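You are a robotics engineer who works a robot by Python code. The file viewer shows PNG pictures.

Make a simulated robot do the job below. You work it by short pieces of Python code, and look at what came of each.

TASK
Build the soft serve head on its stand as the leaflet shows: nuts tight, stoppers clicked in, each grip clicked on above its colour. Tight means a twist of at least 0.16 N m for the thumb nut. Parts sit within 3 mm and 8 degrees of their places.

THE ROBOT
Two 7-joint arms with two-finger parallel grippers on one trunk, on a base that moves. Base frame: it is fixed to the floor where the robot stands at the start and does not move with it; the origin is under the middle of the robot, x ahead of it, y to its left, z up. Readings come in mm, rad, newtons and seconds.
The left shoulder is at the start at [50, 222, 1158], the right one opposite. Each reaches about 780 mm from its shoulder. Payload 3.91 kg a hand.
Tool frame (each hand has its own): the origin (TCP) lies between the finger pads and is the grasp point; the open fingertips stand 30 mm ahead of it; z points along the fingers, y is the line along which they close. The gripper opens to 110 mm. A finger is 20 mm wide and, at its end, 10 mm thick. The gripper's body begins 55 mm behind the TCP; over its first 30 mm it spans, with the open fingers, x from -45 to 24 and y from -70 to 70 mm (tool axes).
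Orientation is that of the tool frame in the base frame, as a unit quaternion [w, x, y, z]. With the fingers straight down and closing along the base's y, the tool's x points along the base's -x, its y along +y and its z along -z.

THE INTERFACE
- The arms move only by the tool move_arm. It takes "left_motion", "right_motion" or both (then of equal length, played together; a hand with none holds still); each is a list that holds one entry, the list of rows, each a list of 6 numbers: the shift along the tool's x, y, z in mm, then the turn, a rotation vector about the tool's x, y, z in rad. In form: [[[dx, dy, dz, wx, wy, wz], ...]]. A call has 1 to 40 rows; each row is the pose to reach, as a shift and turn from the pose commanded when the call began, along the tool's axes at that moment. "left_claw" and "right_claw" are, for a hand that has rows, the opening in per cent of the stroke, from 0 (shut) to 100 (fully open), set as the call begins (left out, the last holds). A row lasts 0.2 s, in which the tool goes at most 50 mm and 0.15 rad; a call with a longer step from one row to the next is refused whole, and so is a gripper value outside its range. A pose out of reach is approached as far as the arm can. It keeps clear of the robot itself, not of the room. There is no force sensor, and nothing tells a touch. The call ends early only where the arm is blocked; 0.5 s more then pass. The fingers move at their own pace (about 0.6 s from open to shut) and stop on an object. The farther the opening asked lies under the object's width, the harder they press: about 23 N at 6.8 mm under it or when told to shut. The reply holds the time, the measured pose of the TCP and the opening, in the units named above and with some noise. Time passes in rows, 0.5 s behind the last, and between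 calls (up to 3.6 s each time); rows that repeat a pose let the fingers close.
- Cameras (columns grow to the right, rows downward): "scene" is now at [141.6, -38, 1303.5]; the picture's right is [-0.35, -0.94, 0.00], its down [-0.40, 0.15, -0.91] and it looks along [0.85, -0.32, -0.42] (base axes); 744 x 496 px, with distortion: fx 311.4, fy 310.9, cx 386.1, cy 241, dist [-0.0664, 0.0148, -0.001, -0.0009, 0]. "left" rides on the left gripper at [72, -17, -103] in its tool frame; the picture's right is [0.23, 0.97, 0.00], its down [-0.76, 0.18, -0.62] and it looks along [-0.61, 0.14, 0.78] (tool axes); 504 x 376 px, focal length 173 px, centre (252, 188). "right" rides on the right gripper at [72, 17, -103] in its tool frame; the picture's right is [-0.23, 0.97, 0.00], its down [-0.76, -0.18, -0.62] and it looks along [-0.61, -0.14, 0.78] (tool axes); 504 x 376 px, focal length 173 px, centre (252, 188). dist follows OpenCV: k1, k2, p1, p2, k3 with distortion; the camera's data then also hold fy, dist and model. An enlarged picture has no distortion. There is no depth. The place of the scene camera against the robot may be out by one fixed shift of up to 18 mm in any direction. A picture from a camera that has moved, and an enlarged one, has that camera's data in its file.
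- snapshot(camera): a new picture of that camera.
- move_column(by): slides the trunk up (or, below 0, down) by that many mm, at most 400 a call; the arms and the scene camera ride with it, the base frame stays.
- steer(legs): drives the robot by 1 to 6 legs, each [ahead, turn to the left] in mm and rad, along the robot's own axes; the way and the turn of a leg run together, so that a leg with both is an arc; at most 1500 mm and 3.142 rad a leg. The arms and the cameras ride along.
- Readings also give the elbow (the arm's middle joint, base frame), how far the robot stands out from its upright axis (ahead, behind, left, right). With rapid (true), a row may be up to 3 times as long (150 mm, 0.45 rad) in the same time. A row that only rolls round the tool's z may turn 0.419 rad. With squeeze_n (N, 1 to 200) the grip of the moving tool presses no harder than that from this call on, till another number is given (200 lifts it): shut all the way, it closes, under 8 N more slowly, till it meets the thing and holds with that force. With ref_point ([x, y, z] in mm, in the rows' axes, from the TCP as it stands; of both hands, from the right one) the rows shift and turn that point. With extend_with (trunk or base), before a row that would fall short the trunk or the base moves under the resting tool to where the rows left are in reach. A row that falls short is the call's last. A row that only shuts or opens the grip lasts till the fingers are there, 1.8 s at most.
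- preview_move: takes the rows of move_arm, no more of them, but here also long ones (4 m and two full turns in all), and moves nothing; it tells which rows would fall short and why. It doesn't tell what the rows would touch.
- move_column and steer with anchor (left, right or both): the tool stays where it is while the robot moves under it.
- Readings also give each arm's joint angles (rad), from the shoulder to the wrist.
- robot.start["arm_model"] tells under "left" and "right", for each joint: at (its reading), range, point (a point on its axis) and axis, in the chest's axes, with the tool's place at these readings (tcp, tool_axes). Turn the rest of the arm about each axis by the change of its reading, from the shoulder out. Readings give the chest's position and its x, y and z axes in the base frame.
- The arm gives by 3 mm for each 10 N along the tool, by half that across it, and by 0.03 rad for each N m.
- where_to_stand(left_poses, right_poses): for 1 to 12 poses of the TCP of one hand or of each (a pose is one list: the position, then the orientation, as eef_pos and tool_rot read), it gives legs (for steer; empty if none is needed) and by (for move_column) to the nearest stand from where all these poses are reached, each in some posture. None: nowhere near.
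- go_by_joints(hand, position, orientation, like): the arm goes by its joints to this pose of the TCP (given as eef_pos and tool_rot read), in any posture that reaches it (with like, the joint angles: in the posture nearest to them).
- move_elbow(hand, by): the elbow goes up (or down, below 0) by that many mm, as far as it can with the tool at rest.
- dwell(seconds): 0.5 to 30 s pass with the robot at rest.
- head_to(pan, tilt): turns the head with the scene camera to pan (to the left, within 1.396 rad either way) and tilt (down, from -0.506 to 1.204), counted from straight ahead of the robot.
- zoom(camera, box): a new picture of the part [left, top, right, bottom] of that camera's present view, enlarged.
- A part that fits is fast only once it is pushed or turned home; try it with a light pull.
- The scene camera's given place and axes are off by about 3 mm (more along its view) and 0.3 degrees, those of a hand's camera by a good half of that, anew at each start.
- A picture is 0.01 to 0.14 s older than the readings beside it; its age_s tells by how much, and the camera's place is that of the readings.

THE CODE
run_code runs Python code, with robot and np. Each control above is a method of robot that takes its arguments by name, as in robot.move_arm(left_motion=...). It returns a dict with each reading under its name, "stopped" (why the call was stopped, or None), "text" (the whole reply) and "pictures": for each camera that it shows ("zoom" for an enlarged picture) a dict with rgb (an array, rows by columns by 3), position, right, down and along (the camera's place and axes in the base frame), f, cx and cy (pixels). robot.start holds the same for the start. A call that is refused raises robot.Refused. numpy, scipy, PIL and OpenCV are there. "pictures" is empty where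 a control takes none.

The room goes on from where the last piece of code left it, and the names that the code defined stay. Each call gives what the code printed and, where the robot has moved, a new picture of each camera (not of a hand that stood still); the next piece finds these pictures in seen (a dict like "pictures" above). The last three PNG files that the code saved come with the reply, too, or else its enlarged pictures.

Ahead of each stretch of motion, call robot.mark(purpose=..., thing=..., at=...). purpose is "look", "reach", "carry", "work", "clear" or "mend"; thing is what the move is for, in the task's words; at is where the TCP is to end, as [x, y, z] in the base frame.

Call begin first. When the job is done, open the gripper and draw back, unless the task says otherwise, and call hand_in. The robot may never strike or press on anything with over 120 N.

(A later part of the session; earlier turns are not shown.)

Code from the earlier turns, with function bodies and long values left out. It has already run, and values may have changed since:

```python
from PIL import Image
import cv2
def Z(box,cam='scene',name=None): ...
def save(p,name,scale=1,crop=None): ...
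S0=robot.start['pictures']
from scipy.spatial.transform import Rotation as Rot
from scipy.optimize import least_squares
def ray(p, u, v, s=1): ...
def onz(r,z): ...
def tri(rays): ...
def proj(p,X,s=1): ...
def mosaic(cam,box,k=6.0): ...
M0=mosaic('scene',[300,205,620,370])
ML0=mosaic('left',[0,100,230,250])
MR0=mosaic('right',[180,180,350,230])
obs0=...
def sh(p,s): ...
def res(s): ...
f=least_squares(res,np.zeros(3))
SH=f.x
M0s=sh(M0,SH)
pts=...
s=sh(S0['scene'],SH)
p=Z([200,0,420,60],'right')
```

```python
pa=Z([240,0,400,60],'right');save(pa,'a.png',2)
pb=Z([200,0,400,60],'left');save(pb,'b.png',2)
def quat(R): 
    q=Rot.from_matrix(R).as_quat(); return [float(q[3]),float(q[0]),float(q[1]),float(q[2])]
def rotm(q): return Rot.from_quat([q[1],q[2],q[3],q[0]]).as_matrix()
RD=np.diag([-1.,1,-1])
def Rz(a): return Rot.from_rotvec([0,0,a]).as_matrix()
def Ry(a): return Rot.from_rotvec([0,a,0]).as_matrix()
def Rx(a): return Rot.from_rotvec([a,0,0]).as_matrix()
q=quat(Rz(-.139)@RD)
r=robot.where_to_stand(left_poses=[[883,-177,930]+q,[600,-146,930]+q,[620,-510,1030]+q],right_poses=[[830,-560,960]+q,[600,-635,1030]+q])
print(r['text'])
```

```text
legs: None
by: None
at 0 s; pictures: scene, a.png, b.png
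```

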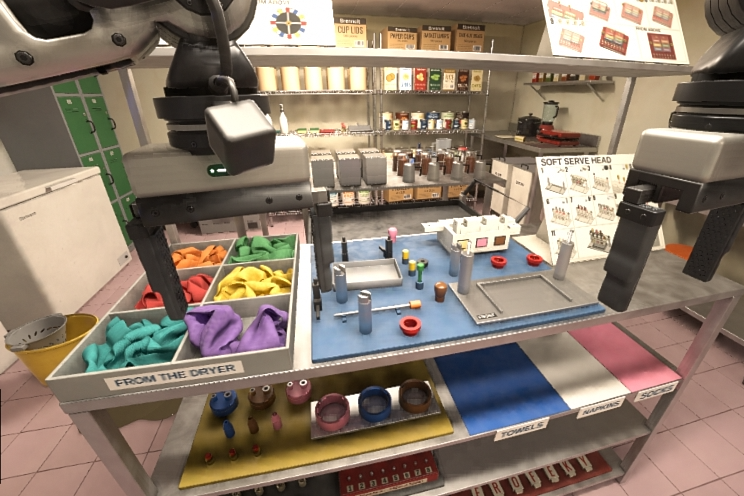

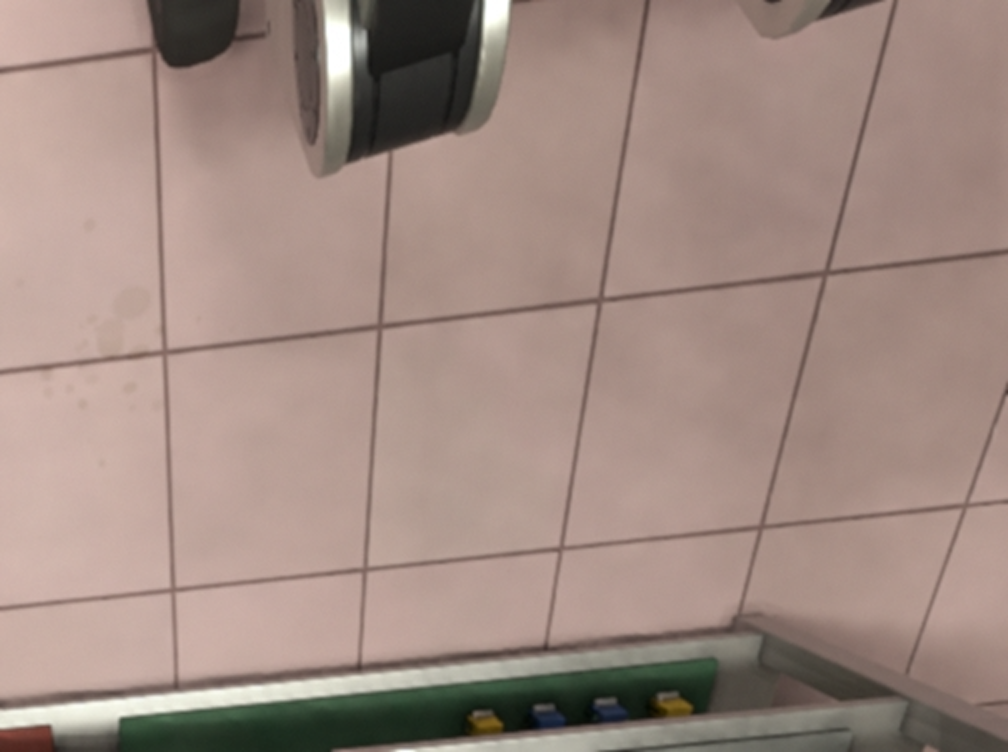

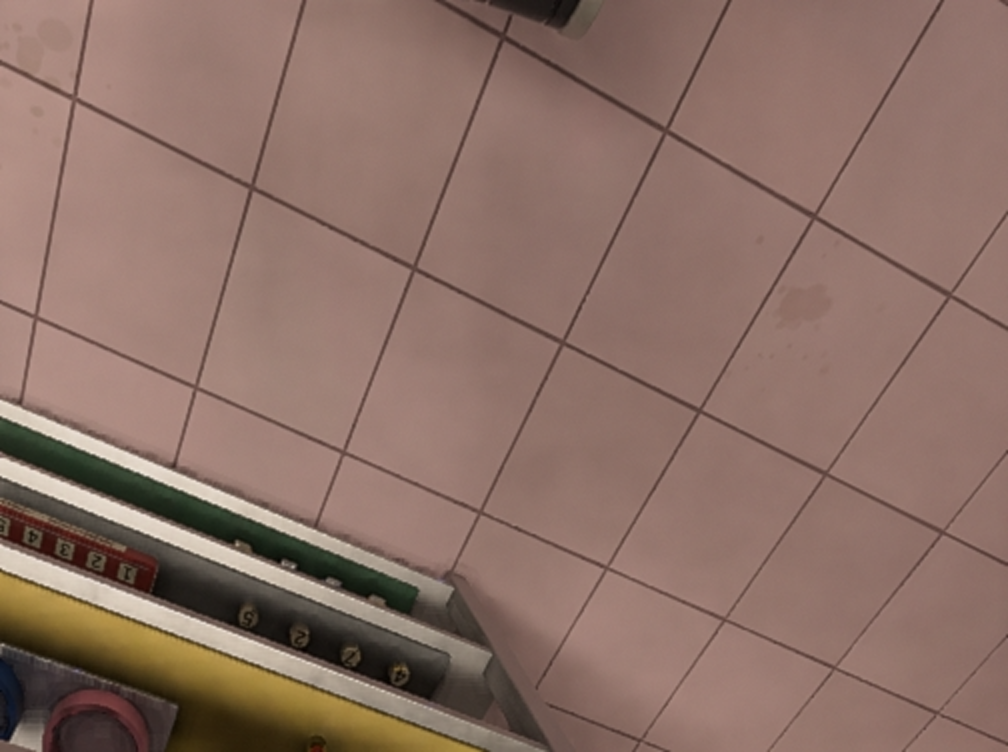

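```python
def endpose(legs,x=-3.9,y=2.8,h=-0.002):
    for a,t in legs:
        if abs(t)<1e-6: x+=a*np.cos(h);y+=a*np.sin(h)
        else: x+=a/t*(np.sin(h+t)-np.sin(h)); y+=-a/t*(np.cos(h+t)-np.cos(h))
        h+=t
    return x,y,h
TH=-0.139
U=np.array([np.cos(TH),np.sin(TH),0]);V=np.array([-np.sin(TH),np.cos(TH),0])
for l,rr in [([[883,-177,930]+q],None),(None,[[830,-560,960]+q]),([[952,-342,930]+q],None),([[760,-310,930]+q,[620,-510,1030]+q],[[760,-560,960]+q,[600,-635,1030]+q])]:
    kw={}
    if l: kw['left_poses']=l
    if rr: kw['right_poses']=rr
    r=robot.where_to_stand(**kw); print(r['text'])
    if r.get('legs'): 
        e=endpose(r['legs']);print(e,np.array([e[0],e[1],0])@U,np.array([e[0],e[1],0])@V)
print(tri([ray(pa,778,35,2),ray(pb,575,40,2)]))
save(np.zeros((8,8,3),np.uint8),'a.png')
```

```text
legs: [[0.0, -0.588], [270.4, 0.0], [0.0, -0.459]]
by: 0.0
(np.float64(220.7863596286842), np.float64(-147.6400205956167), -1.049) 239.11282748122363 -115.6254643817502
legs: [[0.0, -1.25], [474.3, 0.0], [0.0, 2.297]]
by: 0.0
(np.float64(144.7568911595997), np.float64(-447.601619347403), 1.0450000000000002) 205.3771879861937 -423.22804471761236
legs: [[0.0, -0.588], [270.4, 0.0], [0.0, -0.983]]
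by: 0.0
(np.float64(220.7863596286842), np.float64(-147.6400205956167), -1.573) 239.11282748122363 -115.6254643817502
legs: None
by: None
(array([152.6 , 197.15, 222.08]), array([21.61, 21.61]))
at 0 s; pictures: scene, a.png
```

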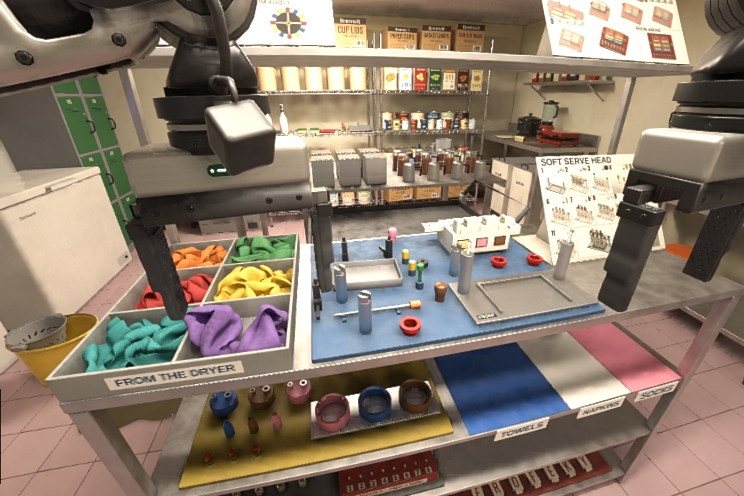

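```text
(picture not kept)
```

```python
T=np.array([U,V,[0,0,1.]]).T   # table->base
def tb(X): return np.asarray(X,float)@T
def bt(x): return np.asarray(x,float)@T.T
def onpl(r,n,c):
    o,d=r; return o+d*(c-o@n)/(d@n)
s=sh(S0['scene'],SH)
print('tab R corner',tb(onz(ray(s,743,283),887)),'L',tb(onz(ray(s,62,405),887)))
for v in(-1000,-1100): print('shelf corner',tb(onpl(ray(s,690,66),V,v)), 'post top',tb(onpl(ray(s,636,80),V,v)),'post low',tb(onpl(ray(s,617,150),V,v)))
for u in (700,800,900): print([tb(onpl(ray(s,a,b),U,u)) for a,b in[(690,66),(690,75),(400,50),(400,58),(400,68),(260,45)]])
AM=robot.start['arm_model']
def fk(hand,qq,pts=False):
    m=AM[hand];R=np.eye(3);t=np.zeros(3);P=[]
    for i in range(7):
        p=np.array(m['point'][i]);a=np.array(m['axis'][i]);a=a/np.linalg.norm(a)
        P.append(R@p+t)
        Ri=Rot.from_rotvec(a*(qq[i]-m['at'][i])).as_matrix()
        t=t+R@(p-Ri@p);R=R@Ri
    x=R@np.array(m['tcp'])+t;Rt=R@np.array(m['tool_axes']).T
    return (x,Rt,np.array(P)) if pts else (x,Rt)
print(fk('left',robot.start['left_joint angles']))
for h in('left','right'):
    P=np.array(AM[h]['point']);print(np.linalg.norm(P[3]-P[1]),np.linalg.norm(P[5]-P[3]),np.linalg.norm(P[5]-AM[h]['tcp']))
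```

```text
tab R corner [  566.7  -1014.47   887.  ] L [548.5  408.33 887.  ]
shelf corner [  870.96 -1000.    1388.93] post top [ 1020.88 -1000.    1359.8 ] post low [ 1020.05 -1000.    1142.9 ]
shelf corner [  941.98 -1100.    1398.49] post top [ 1106.89 -1100.    1366.45] post low [ 1105.98 -1100.    1127.85]
[array([ 700.  , -759.25, 1365.91]), array([ 700.  , -767.77, 1349.71]), array([ 700.  , -142.96, 1362.97]), array([ 700.  , -143.13, 1351.74]), array([ 700.  , -143.35, 1337.47]), array([ 700.  ,   64.97, 1365.66])]
[array([ 800.  , -900.07, 1379.38]), array([ 800.  , -910.17, 1360.17]), array([ 800.  , -169.44, 1375.89]), array([ 800.  , -169.64, 1362.58]), array([ 800.  , -169.9 , 1345.65]), array([ 800.  ,   77.07, 1379.08])]
[array([  900.  , -1040.89,  1392.84]), array([  900.  , -1052.57,  1370.63]), array([ 900.  , -195.91, 1388.8 ]), array([ 900.  , -196.15, 1373.41]), array([ 900.  , -196.44, 1353.84]), array([ 900.  ,   89.18, 1392.5 ])]
(array([403.54,   4.86,   5.51]), array([[-1., -0.,  0.],
       [-0.,  1.,  0.],
       [-0.,  0., -1.]]))
298.3010727436293 288.6497358391308 190.0
298.2807067176823 288.6590722634575 190.00002631578766
at 0 s; pictures: none, as the robot has not moved
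```

```python
for z in (200,300,400,450,500,550,600):
    print(z,onz(ray(pa,325,175,2),z),onz(ray(pa,480,132,2),z),onz(ray(pa,778,35,2),z),onz(ray(pb,575,40,2),z))
print(onz(ray(pa,195,65,2),100))
legs=[[0,-1.187],[243,0],[230*1.05,1.05]]
e=endpose(legs);print(e,tb([e[0],e[1],0]))
```

```text
200 [ 170.9 -115.2  200. ] [173.1   -5.41 200.  ] [169.81 193.86 200.  ] [129.59 213.98 200.  ]
300 [ 174.19 -133.09  300.  ] [176.19 -33.49 300.  ] [173.2 147.3 300. ] [148.52 192.68 300.  ]
400 [ 177.48 -150.99  400.  ] [179.28 -61.56 400.  ] [176.6  100.73 400.  ] [167.45 171.39 400.  ]
450 [ 179.13 -159.94  450.  ] [180.82 -75.6  450.  ] [178.29  77.45 450.  ] [176.92 160.74 450.  ]
500 [ 180.78 -168.88  500.  ] [182.37 -89.64 500.  ] [179.99  54.17 500.  ] [186.38 150.1  500.  ]
550 [ 182.42 -177.83  550.  ] [ 183.91 -103.68  550.  ] [181.69  30.89 550.  ] [195.85 139.45 550.  ]
600 [ 184.07 -186.78  600.  ] [ 185.46 -117.72  600.  ] [183.38   7.61 600.  ] [205.31 128.8  600.  ]
[  83.52 -188.2   100.  ]
(np.float64(268.2110206930475), np.float64(-364.78964036999514), -0.139) [ 316.17 -324.11    0.  ]
at 0 s; pictures: none, as the robot has not moved
```

```python
g=bt([310,-328,0])
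robot.mark(purpose='reach',thing='soft serve head',at=[float(g[0]+230),float(g[1]-360),1174.0])
r=robot.steer(legs=[[0,-1.187],[243,0]]);print(r['text'])
x,y,h=r['robot x, y, heading'];p=tb([x,y,0]);th=TH-h
Rr=(308-p[0])/np.sin(th);print(p,th,Rr,p[1]-Rr*(1-np.cos(th)))
r=robot.steer(legs=[[float(Rr*th),float(th)]]);print(r['text'])
x,y,h=r['robot x, y, heading'];print(tb([x,y,0]),h-TH)
r=robot.head_to(pan=-0.1,tilt=0.7);print(r['text'])
```

```text
time: 4.5
left_eef_pos: [265.3, -582.8, 1161.7]
left_tool_rot: [-0.002, 0.544, 0.839, 0.001]
left_width: 110.0
left_joint angles: [1.97, 0.225, -1.433, 1.48, -1.19, 1.819, -1.81]
left_elbow: [469.9, -397.5, 1274.3]
right_eef_pos: [-85.9, -603.0, 1173.6]
right_tool_rot: [-0.002, 0.544, 0.839, 0.001]
right_width: 109.8
right_joint angles: [0.04, 1.955, 0.546, 2.105, -0.922, 1.827, -2.419]
right_elbow: [-332.8, -472.6, 1280.0]
trunk travel left (down, up): [-400.0, 82.0]
robot x, y, heading: [97.8, -215.3, -1.151]
stands out: [451.0, 293.0, 330.0, 567.0]
chest position: [97.7, -215.6, 1157.9]
chest axes: [[0.4075, -0.9132, -0.002], [0.9132, 0.4075, 0.0], [0.0008, -0.0018, 1.0]]
head pan, tilt: [-0.358, 0.438]
[ 126.69 -199.67    0.  ] 1.012 213.83908840374366 -300.14184964551674
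time: 11.2
left_eef_pos: [601.2, -463.7, 1162.6]
left_tool_rot: [0.0, 0.173, 0.985, 0.0]
left_width: 110.0
left_joint angles: [1.97, 0.227, -1.433, 1.484, -1.192, 1.819, -1.808]
left_elbow: [610.9, -186.6, 1276.9]
right_eef_pos: [372.3, -729.4, 1175.1]
right_tool_rot: [0.0, 0.173, 0.985, -0.001]
right_width: 109.8
right_joint angles: [0.04, 1.955, 0.546, 2.107, -0.923, 1.827, -2.419]
right_elbow: [108.7, -816.2, 1279.0]
trunk travel left (down, up): [-400.0, 82.0]
robot x, y, heading: [219.4, -328.9, -0.344]
stands out: [449.0, 293.0, 330.0, 567.0]
chest position: [220.1, -330.3, 1157.9]
chest axes: [[0.9401, -0.341, 0.0], [0.341, 0.9401, 0.0], [0.0, 0.0, 1.0]]
head pan, tilt: [-0.358, 0.436]
stopped in leg 1: the robot was blocked (the scanner: something stands in the base's way); the commanded pose is now the measured one
[ 262.85 -295.33    0.  ] -0.20499999999999996
time: 12.3
left_eef_pos: [601.2, -463.7, 1162.7]
left_tool_rot: [0.0, 0.173, 0.985, 0.0]
left_width: 110.0
left_joint angles: [1.97, 0.227, -1.433, 1.484, -1.192, 1.819, -1.808]
left_elbow: [610.9, -186.6, 1276.9]
right_eef_pos: [372.3, -729.4, 1175.1]
right_tool_rot: [0.0, 0.173, 0.985, -0.001]
right_width: 109.8
right_joint angles: [0.04, 1.955, 0.546, 2.107, -0.923, 1.827, -2.419]
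right_elbow: [108.7, -816.2, 1279.0]
trunk travel left (down, up): [-400.0, 82.0]
robot x, y, heading: [219.4, -328.9, -0.344]
stands out: [449.0, 293.0, 330.0, 567.0]
chest position: [220.1, -330.3, 1157.9]
chest axes: [[0.9401, -0.341, 0.0], [0.341, 0.9401, 0.0], [0.0, 0.0, 1.0]]
head pan, tilt: [-0.099, 0.7]
at 12 s; pictures: scene, right, left
```

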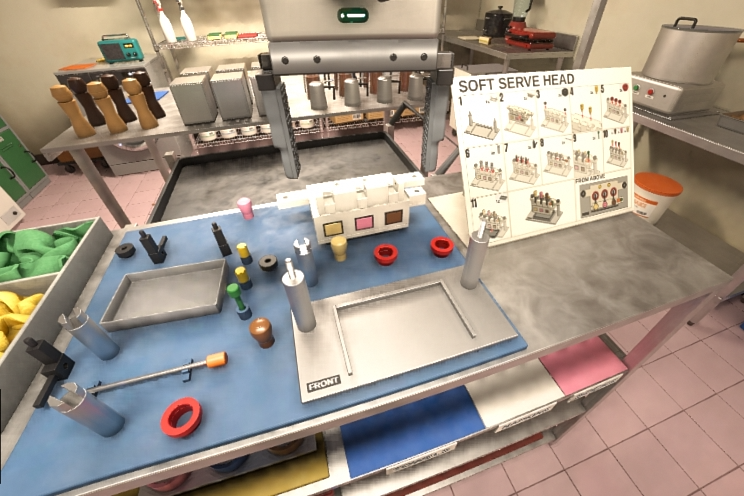

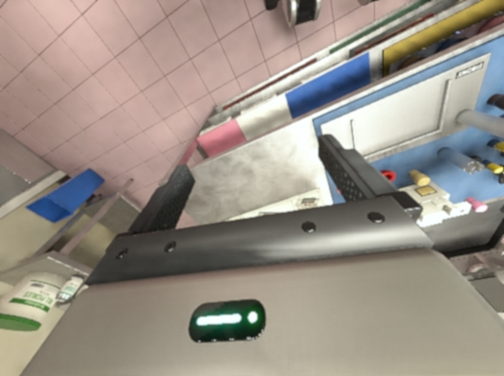

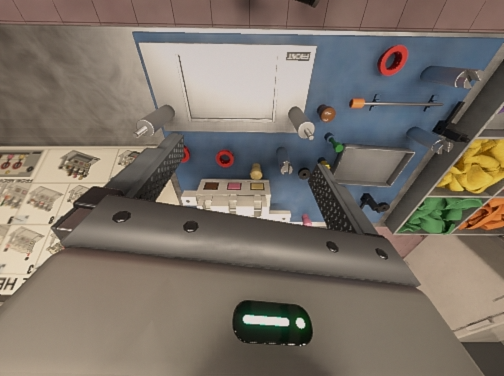

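```python
ST=r
LF=mosaic('scene',[450,65,640,245]);print(LF['rgb'].shape)
save(LF,'a.png')
```

```text
(1157, 1232, 3)
at 12 s; pictures: a.png
```

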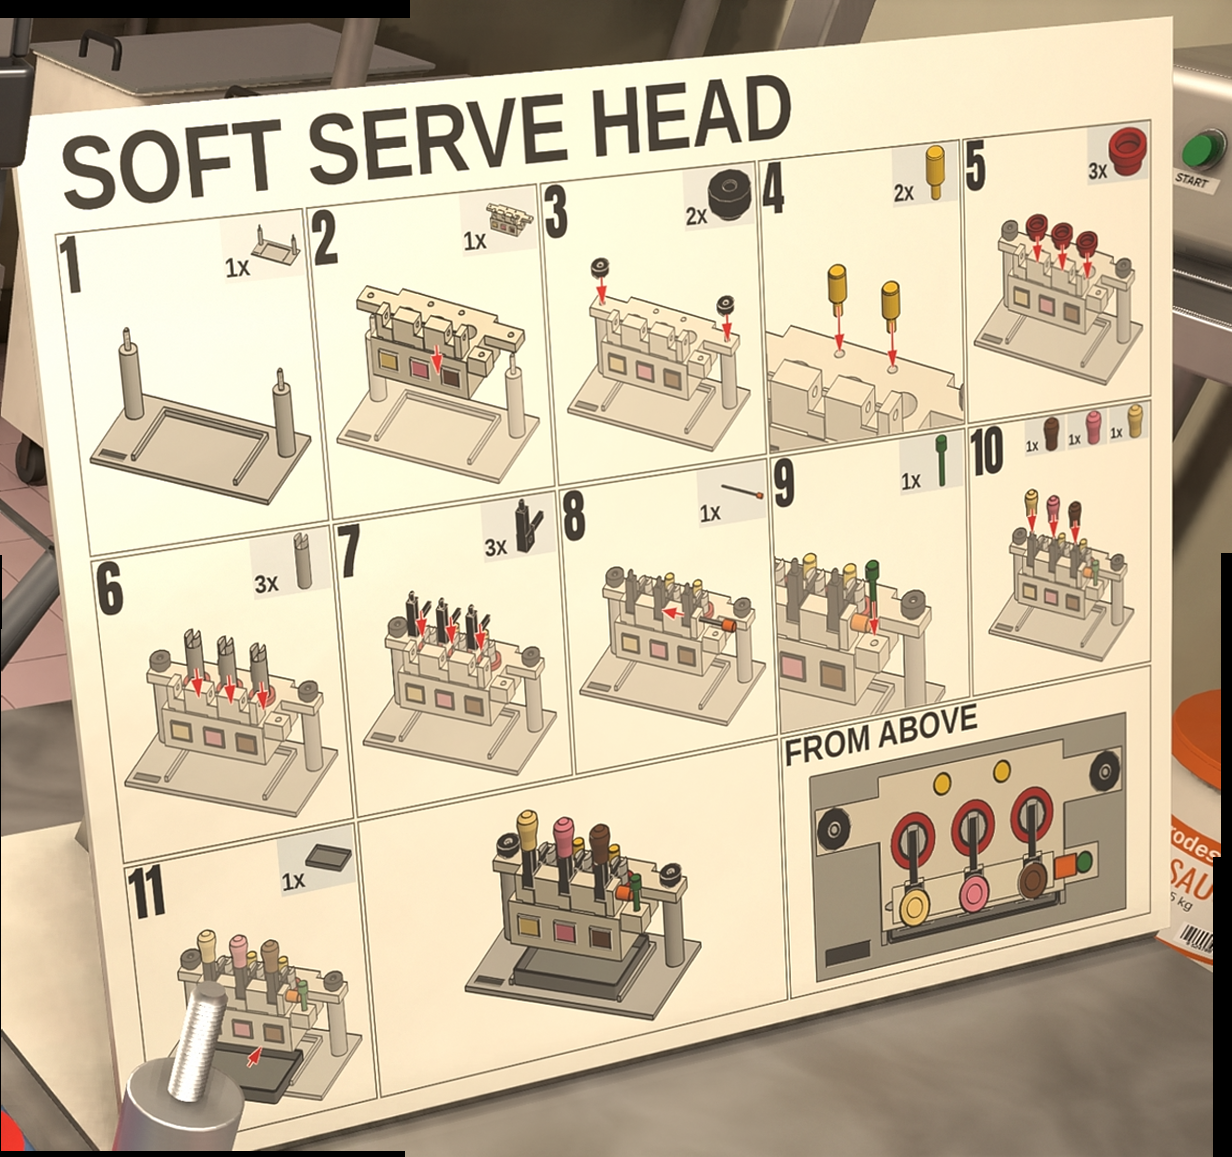

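```python
M1=mosaic('scene',[10,165,535,450]);print(M1['rgb'].shape,M1['n'])
ML1=mosaic('left',[125,20,500,235]);print(ML1['rgb'].shape,ML1['n'])
MR1=mosaic('right',[310,45,504,230]);print(MR1['rgb'].shape,MR1['n'])
def view(p,c,name,s=1,grid=100,marks=None,lines=None):
    # crop c=[x0,y0,x1,y1] with tick labels in picture px
    im=p['rgb'];x0,y0,x1,y1=[int(a) for a in c]
    M=np.array([[s,0,(0.5-x0)*s-.5],[0,s,(0.5-y0)*s-.5]])
    o=cv2.warpAffine(im,M,(int((x1-x0)*s),int((y1-y0)*s)),flags=cv2.INTER_CUBIC)
    f=lambda u,v:((u+.5-x0)*s-.5,(v+.5-y0)*s-.5)
    if grid:
        for x in range((x0//grid+1)*grid,x1,grid):
            a=int(round(f(x,0)[0]));cv2.line(o,(a,0),(a,8),(0,255,0),1);cv2.putText(o,str(x),(a-14,20),0,0.4,(0,255,0),1)
        for y in range((y0//grid+1)*grid,y1,grid):
            a=int(round(f(0,y)[1]));cv2.line(o,(0,a),(8,a),(0,255,0),1);cv2.putText(o,str(y),(10,a+4),0,0.4,(0,255,0),1)
    for L in (lines or []):
        col=(0,255,255)
        if isinstance(L,tuple): L,col=L
        q=proj(p,np.array(L));q=np.stack(f(q[:,0],q[:,1]),1)
        cv2.polylines(o,[np.round(q*16).astype(np.int32)],False,col,1,cv2.LINE_AA,4)
    for X in (marks or []):
        a,b=f(*proj(p,X));cv2.drawMarker(o,(int(round(a)),int(round(b))),(255,0,255),cv2.MARKER_CROSS,9,1)
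    if name: Image.fromarray(o).save(name)
    return o
view(M1,[0,0,1700,1100],'a.png',0.9);view(M1,[1600,0,3300,1200],'b.png',0.9)
```

```text
(1867, 3381, 3) 20
(1290, 2250, 3) 20
(1110, 1164, 3) 12
at 12 s; pictures: a.png, b.png
```

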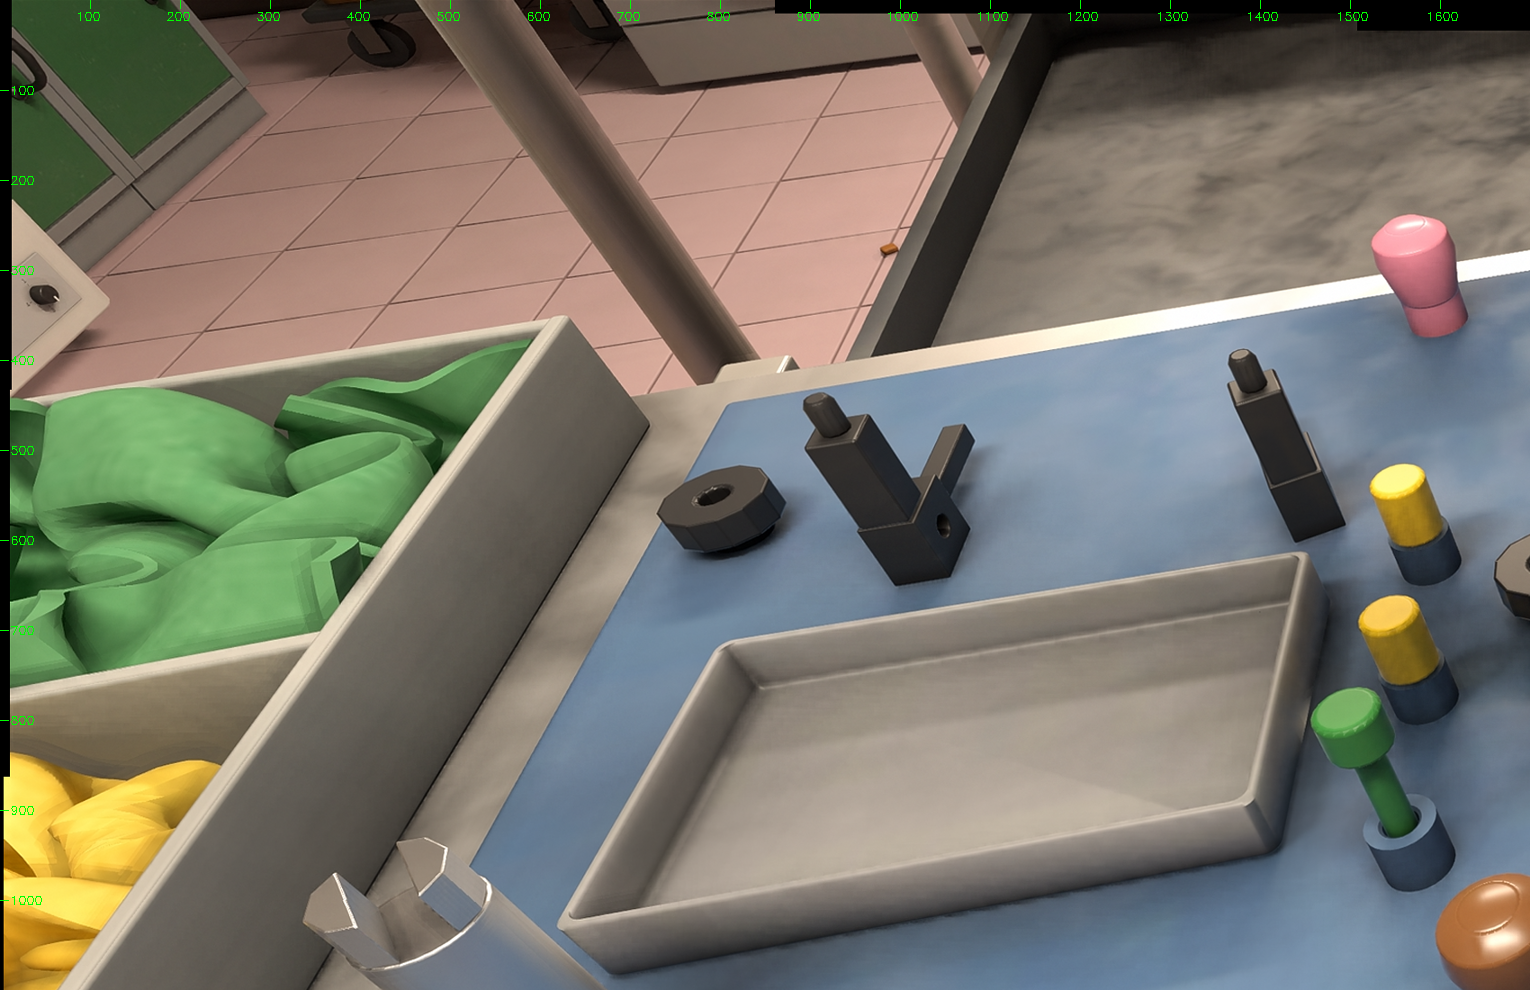

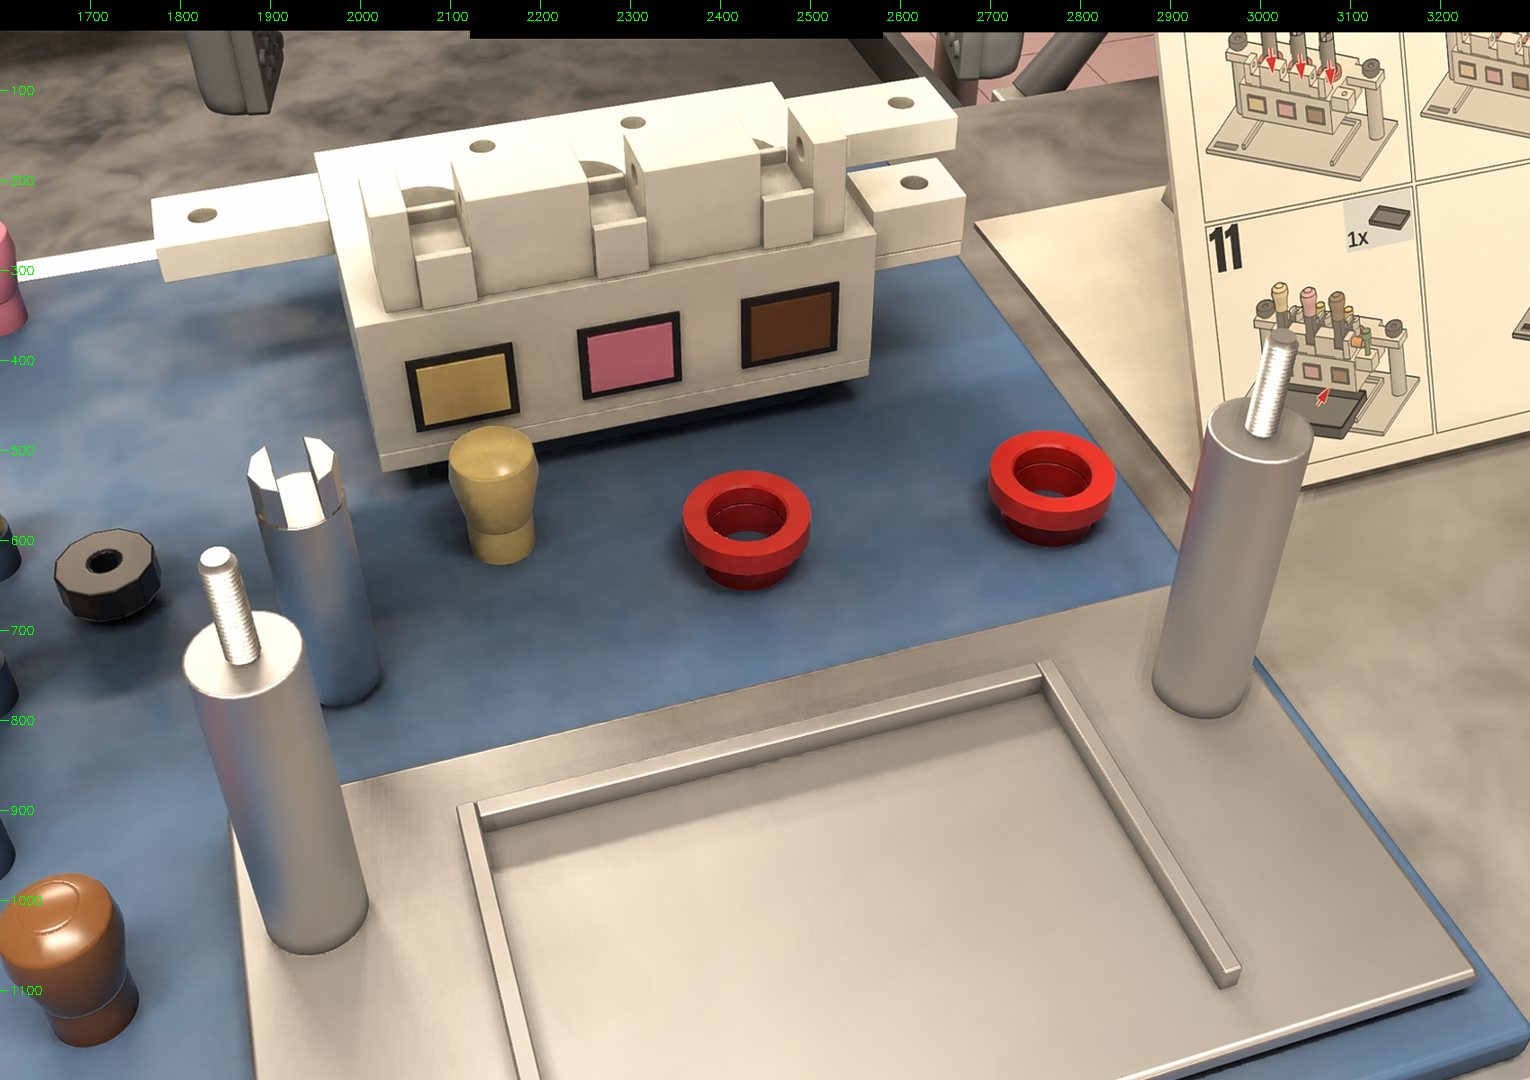

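```python
view(M1,[0,850,2400,1867],'a.png',0.6);view(ML1,[0,0,1500,1290],'b.png',1);view(ML1,[1200,0,2250,1290],'c.png',1)
```

```text
at 12 s; pictures: a.png, b.png, c.png
```

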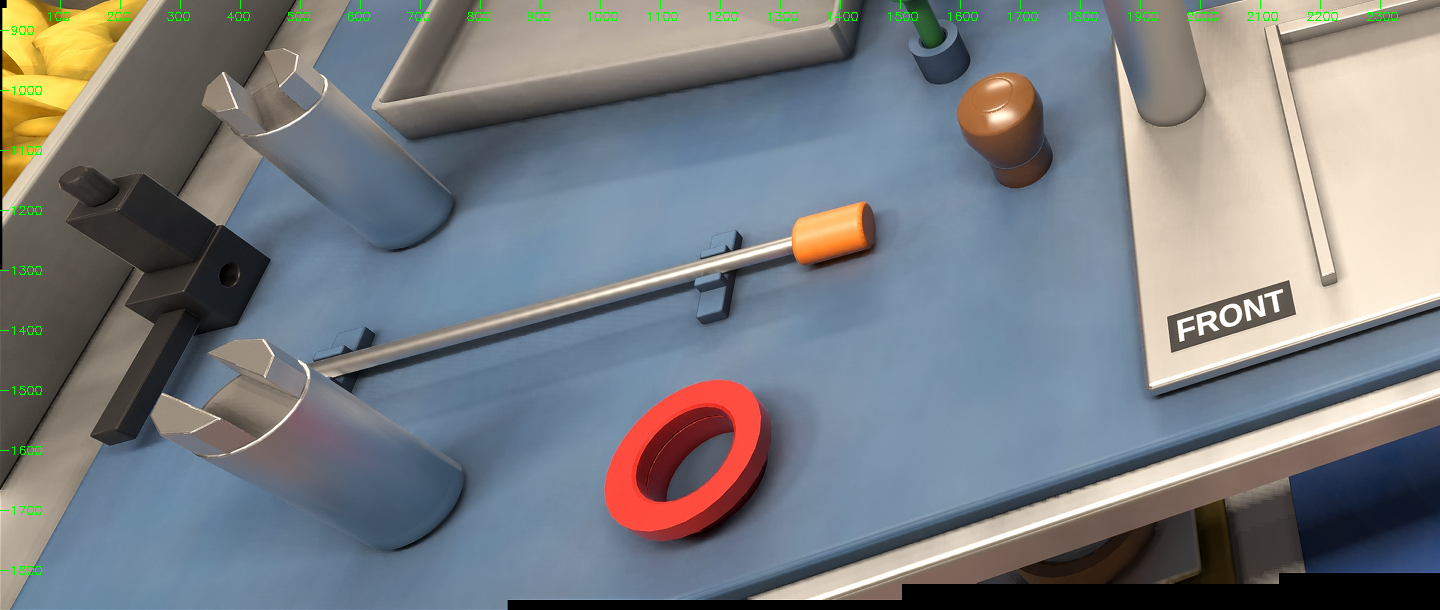

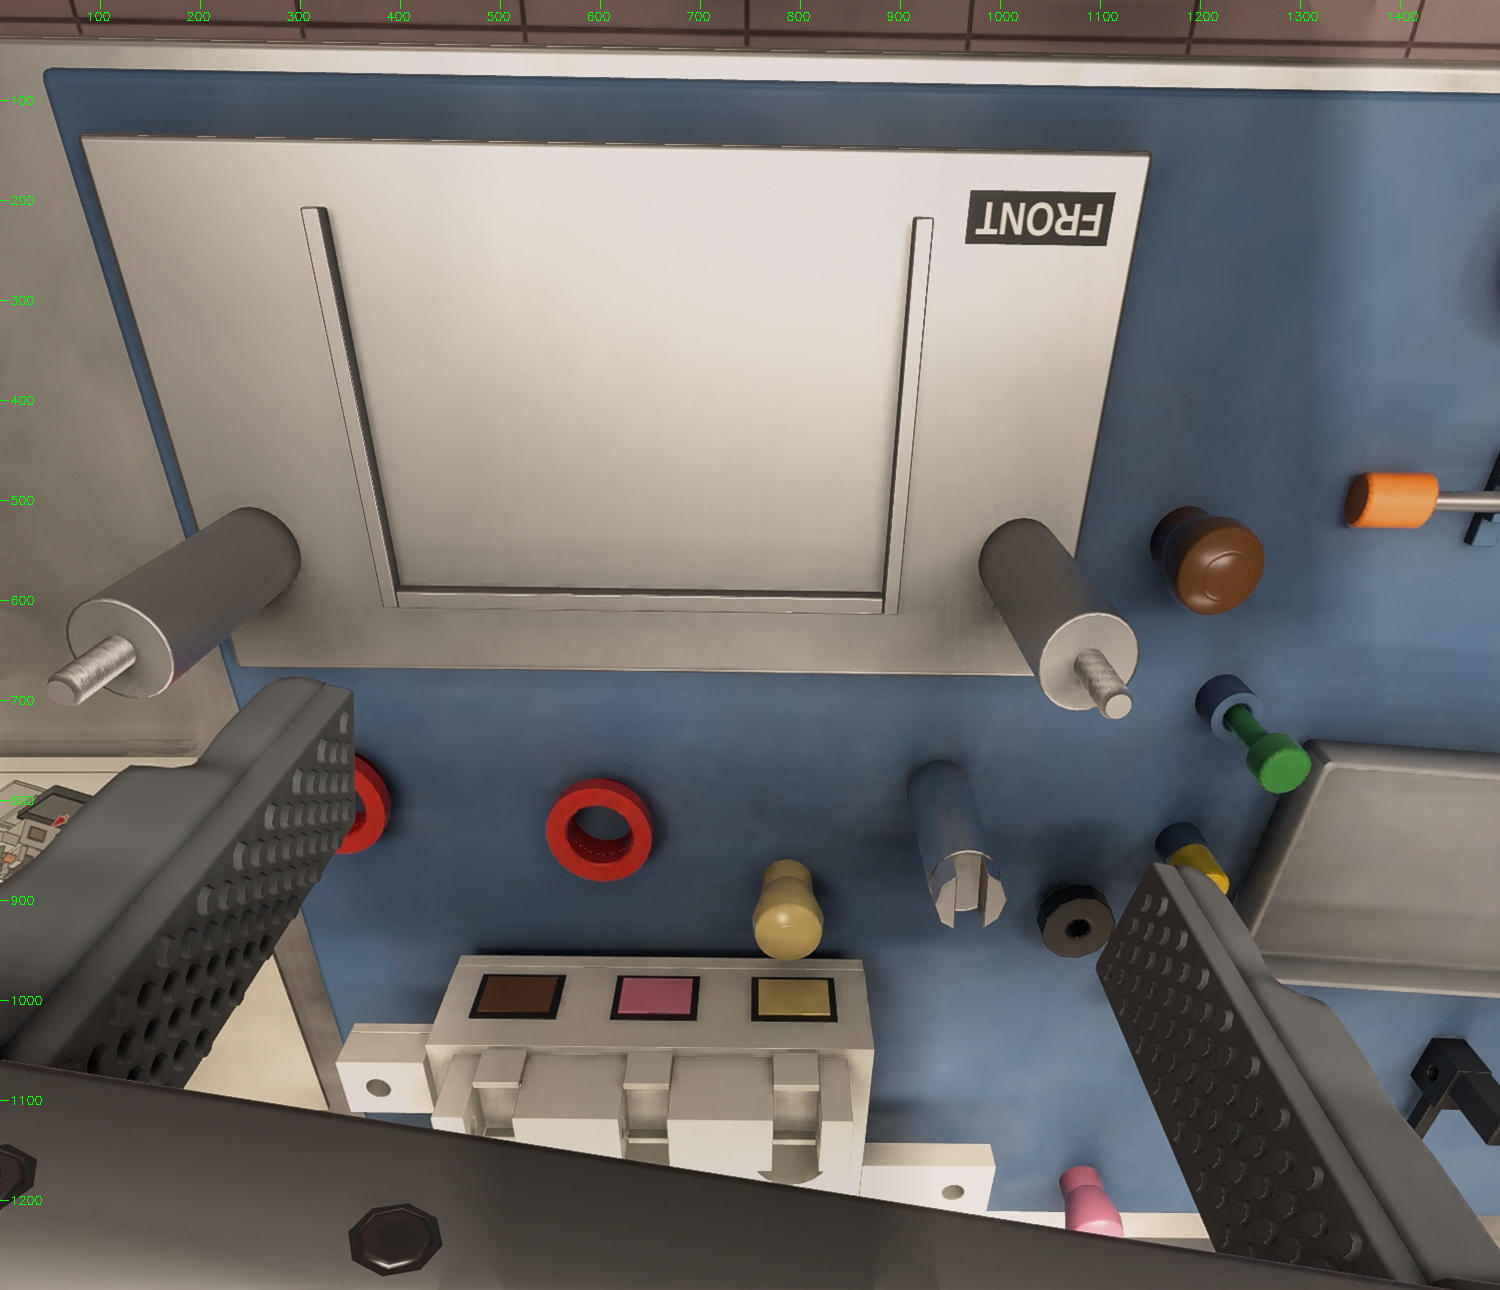

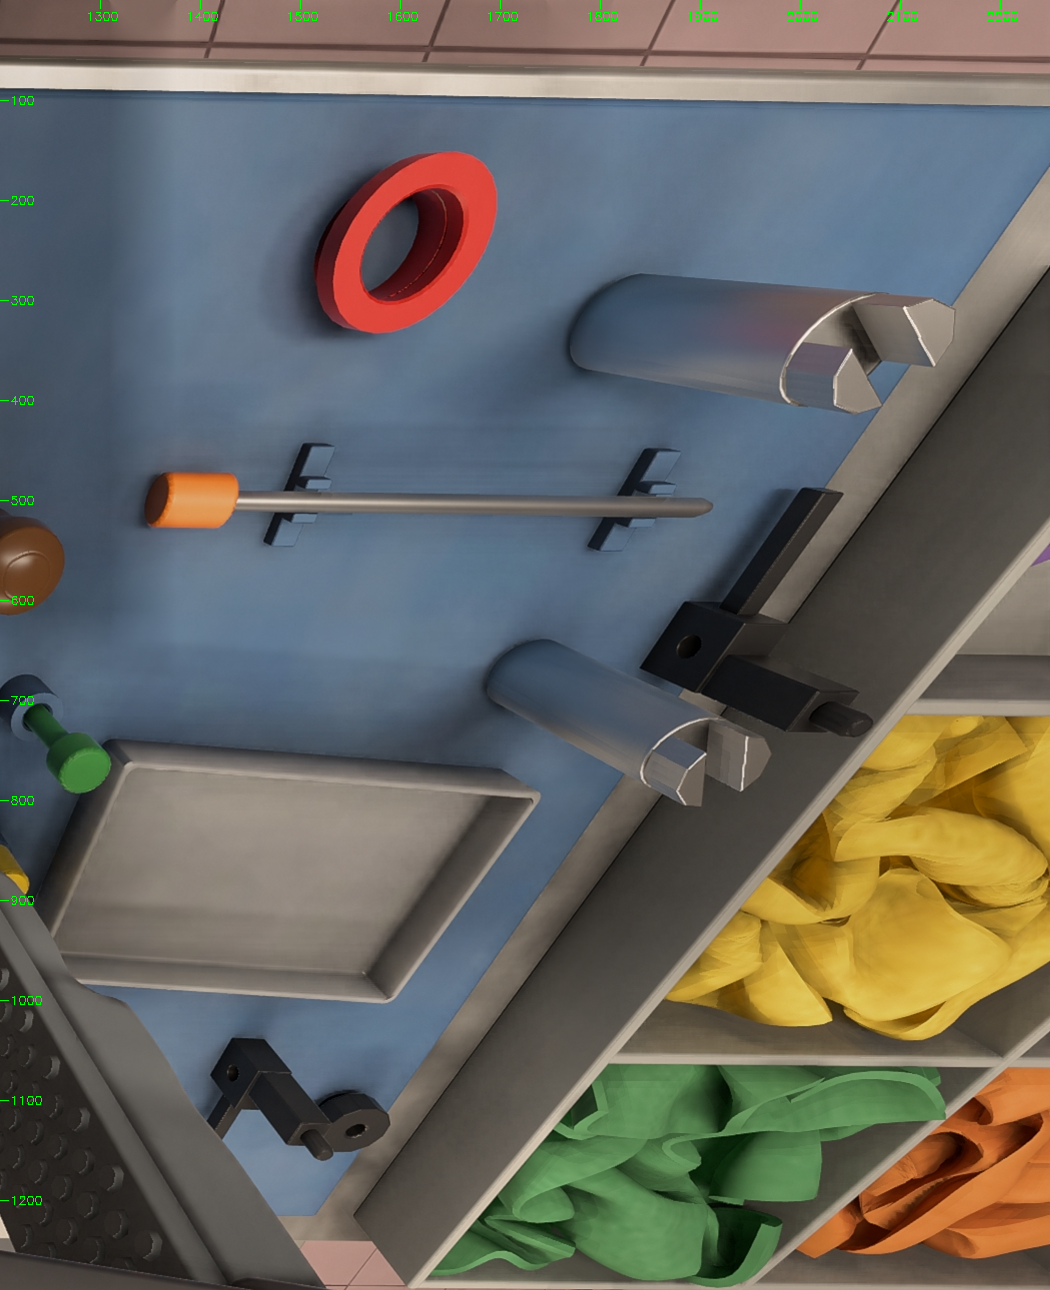

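```python
view(MR1,[0,0,1164,1110],'a.png',1.2)
for p in (M1,ML1,MR1,M0,ML0,MR0): print({k:np.round(v,4).tolist() for k,v in p.items() if k in('position','right','down','along','f','cx','cy','spread')})
```

```text
{'f': 1868.4, 'cx': 2431.9092, 'cy': 504.4839, 'position': [346.9, -386.2, 1276.1], 'right': [-0.4331, -0.9013, 0.0], 'down': [-0.5802, 0.2788, -0.7653], 'along': [0.6898, -0.3315, -0.6437], 'spread': [0.0, 0.0, 0.0]}
{'f': 1038.0, 'cx': 762.1405, 'cy': 1008.0827, 'position': [527.8, -454.0, 1266.4], 'right': [0.1166, 0.9932, 0.0004], 'down': [0.7781, -0.0916, 0.6215], 'along': [0.6173, -0.0721, -0.7834], 'spread': [0.0, 0.0, 0.0]}
{'f': 1038.0, 'cx': -347.9011, 'cy': 857.996, 'position': [310.3, -688.7, 1277.7], 'right': [0.5443, 0.8389, -0.0009], 'down': [0.656, -0.4249, 0.6237], 'along': [0.5228, -0.34, -0.7817], 'spread': [0.0, 0.0, 0.0]}
{'f': 1868.4, 'cx': 525.8536, 'cy': 232.3886, 'position': [141.6, -38.0, 1303.5], 'right': [-0.351, -0.9364, 0.0], 'down': [-0.396, 0.1484, -0.9062], 'along': [0.8486, -0.318, -0.4229], 'spread': [0.0, 0.0, 0.0]}
{'f': 1038.0, 'cx': 1512.1457, 'cy': 528.0052, 'position': [331.3, -12.9, 1265.5], 'right': [-0.2297, 0.9732, 0.0002], 'down': [0.7621, 0.1797, 0.622], 'along': [0.6053, 0.143, -0.783], 'spread': [0.0, 0.0, 0.0]}
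{'f': 1038.0, 'cx': 432.0416, 'cy': 86.0083, 'position': [206.4, -308.1, 1278.0], 'right': [0.2252, 0.9743, -0.0009], 'down': [0.7607, -0.1752, 0.625], 'along': [0.6087, -0.1415, -0.7807], 'spread': [0.0, 0.0, 0.0]}
at 12 s; pictures: a.png
```

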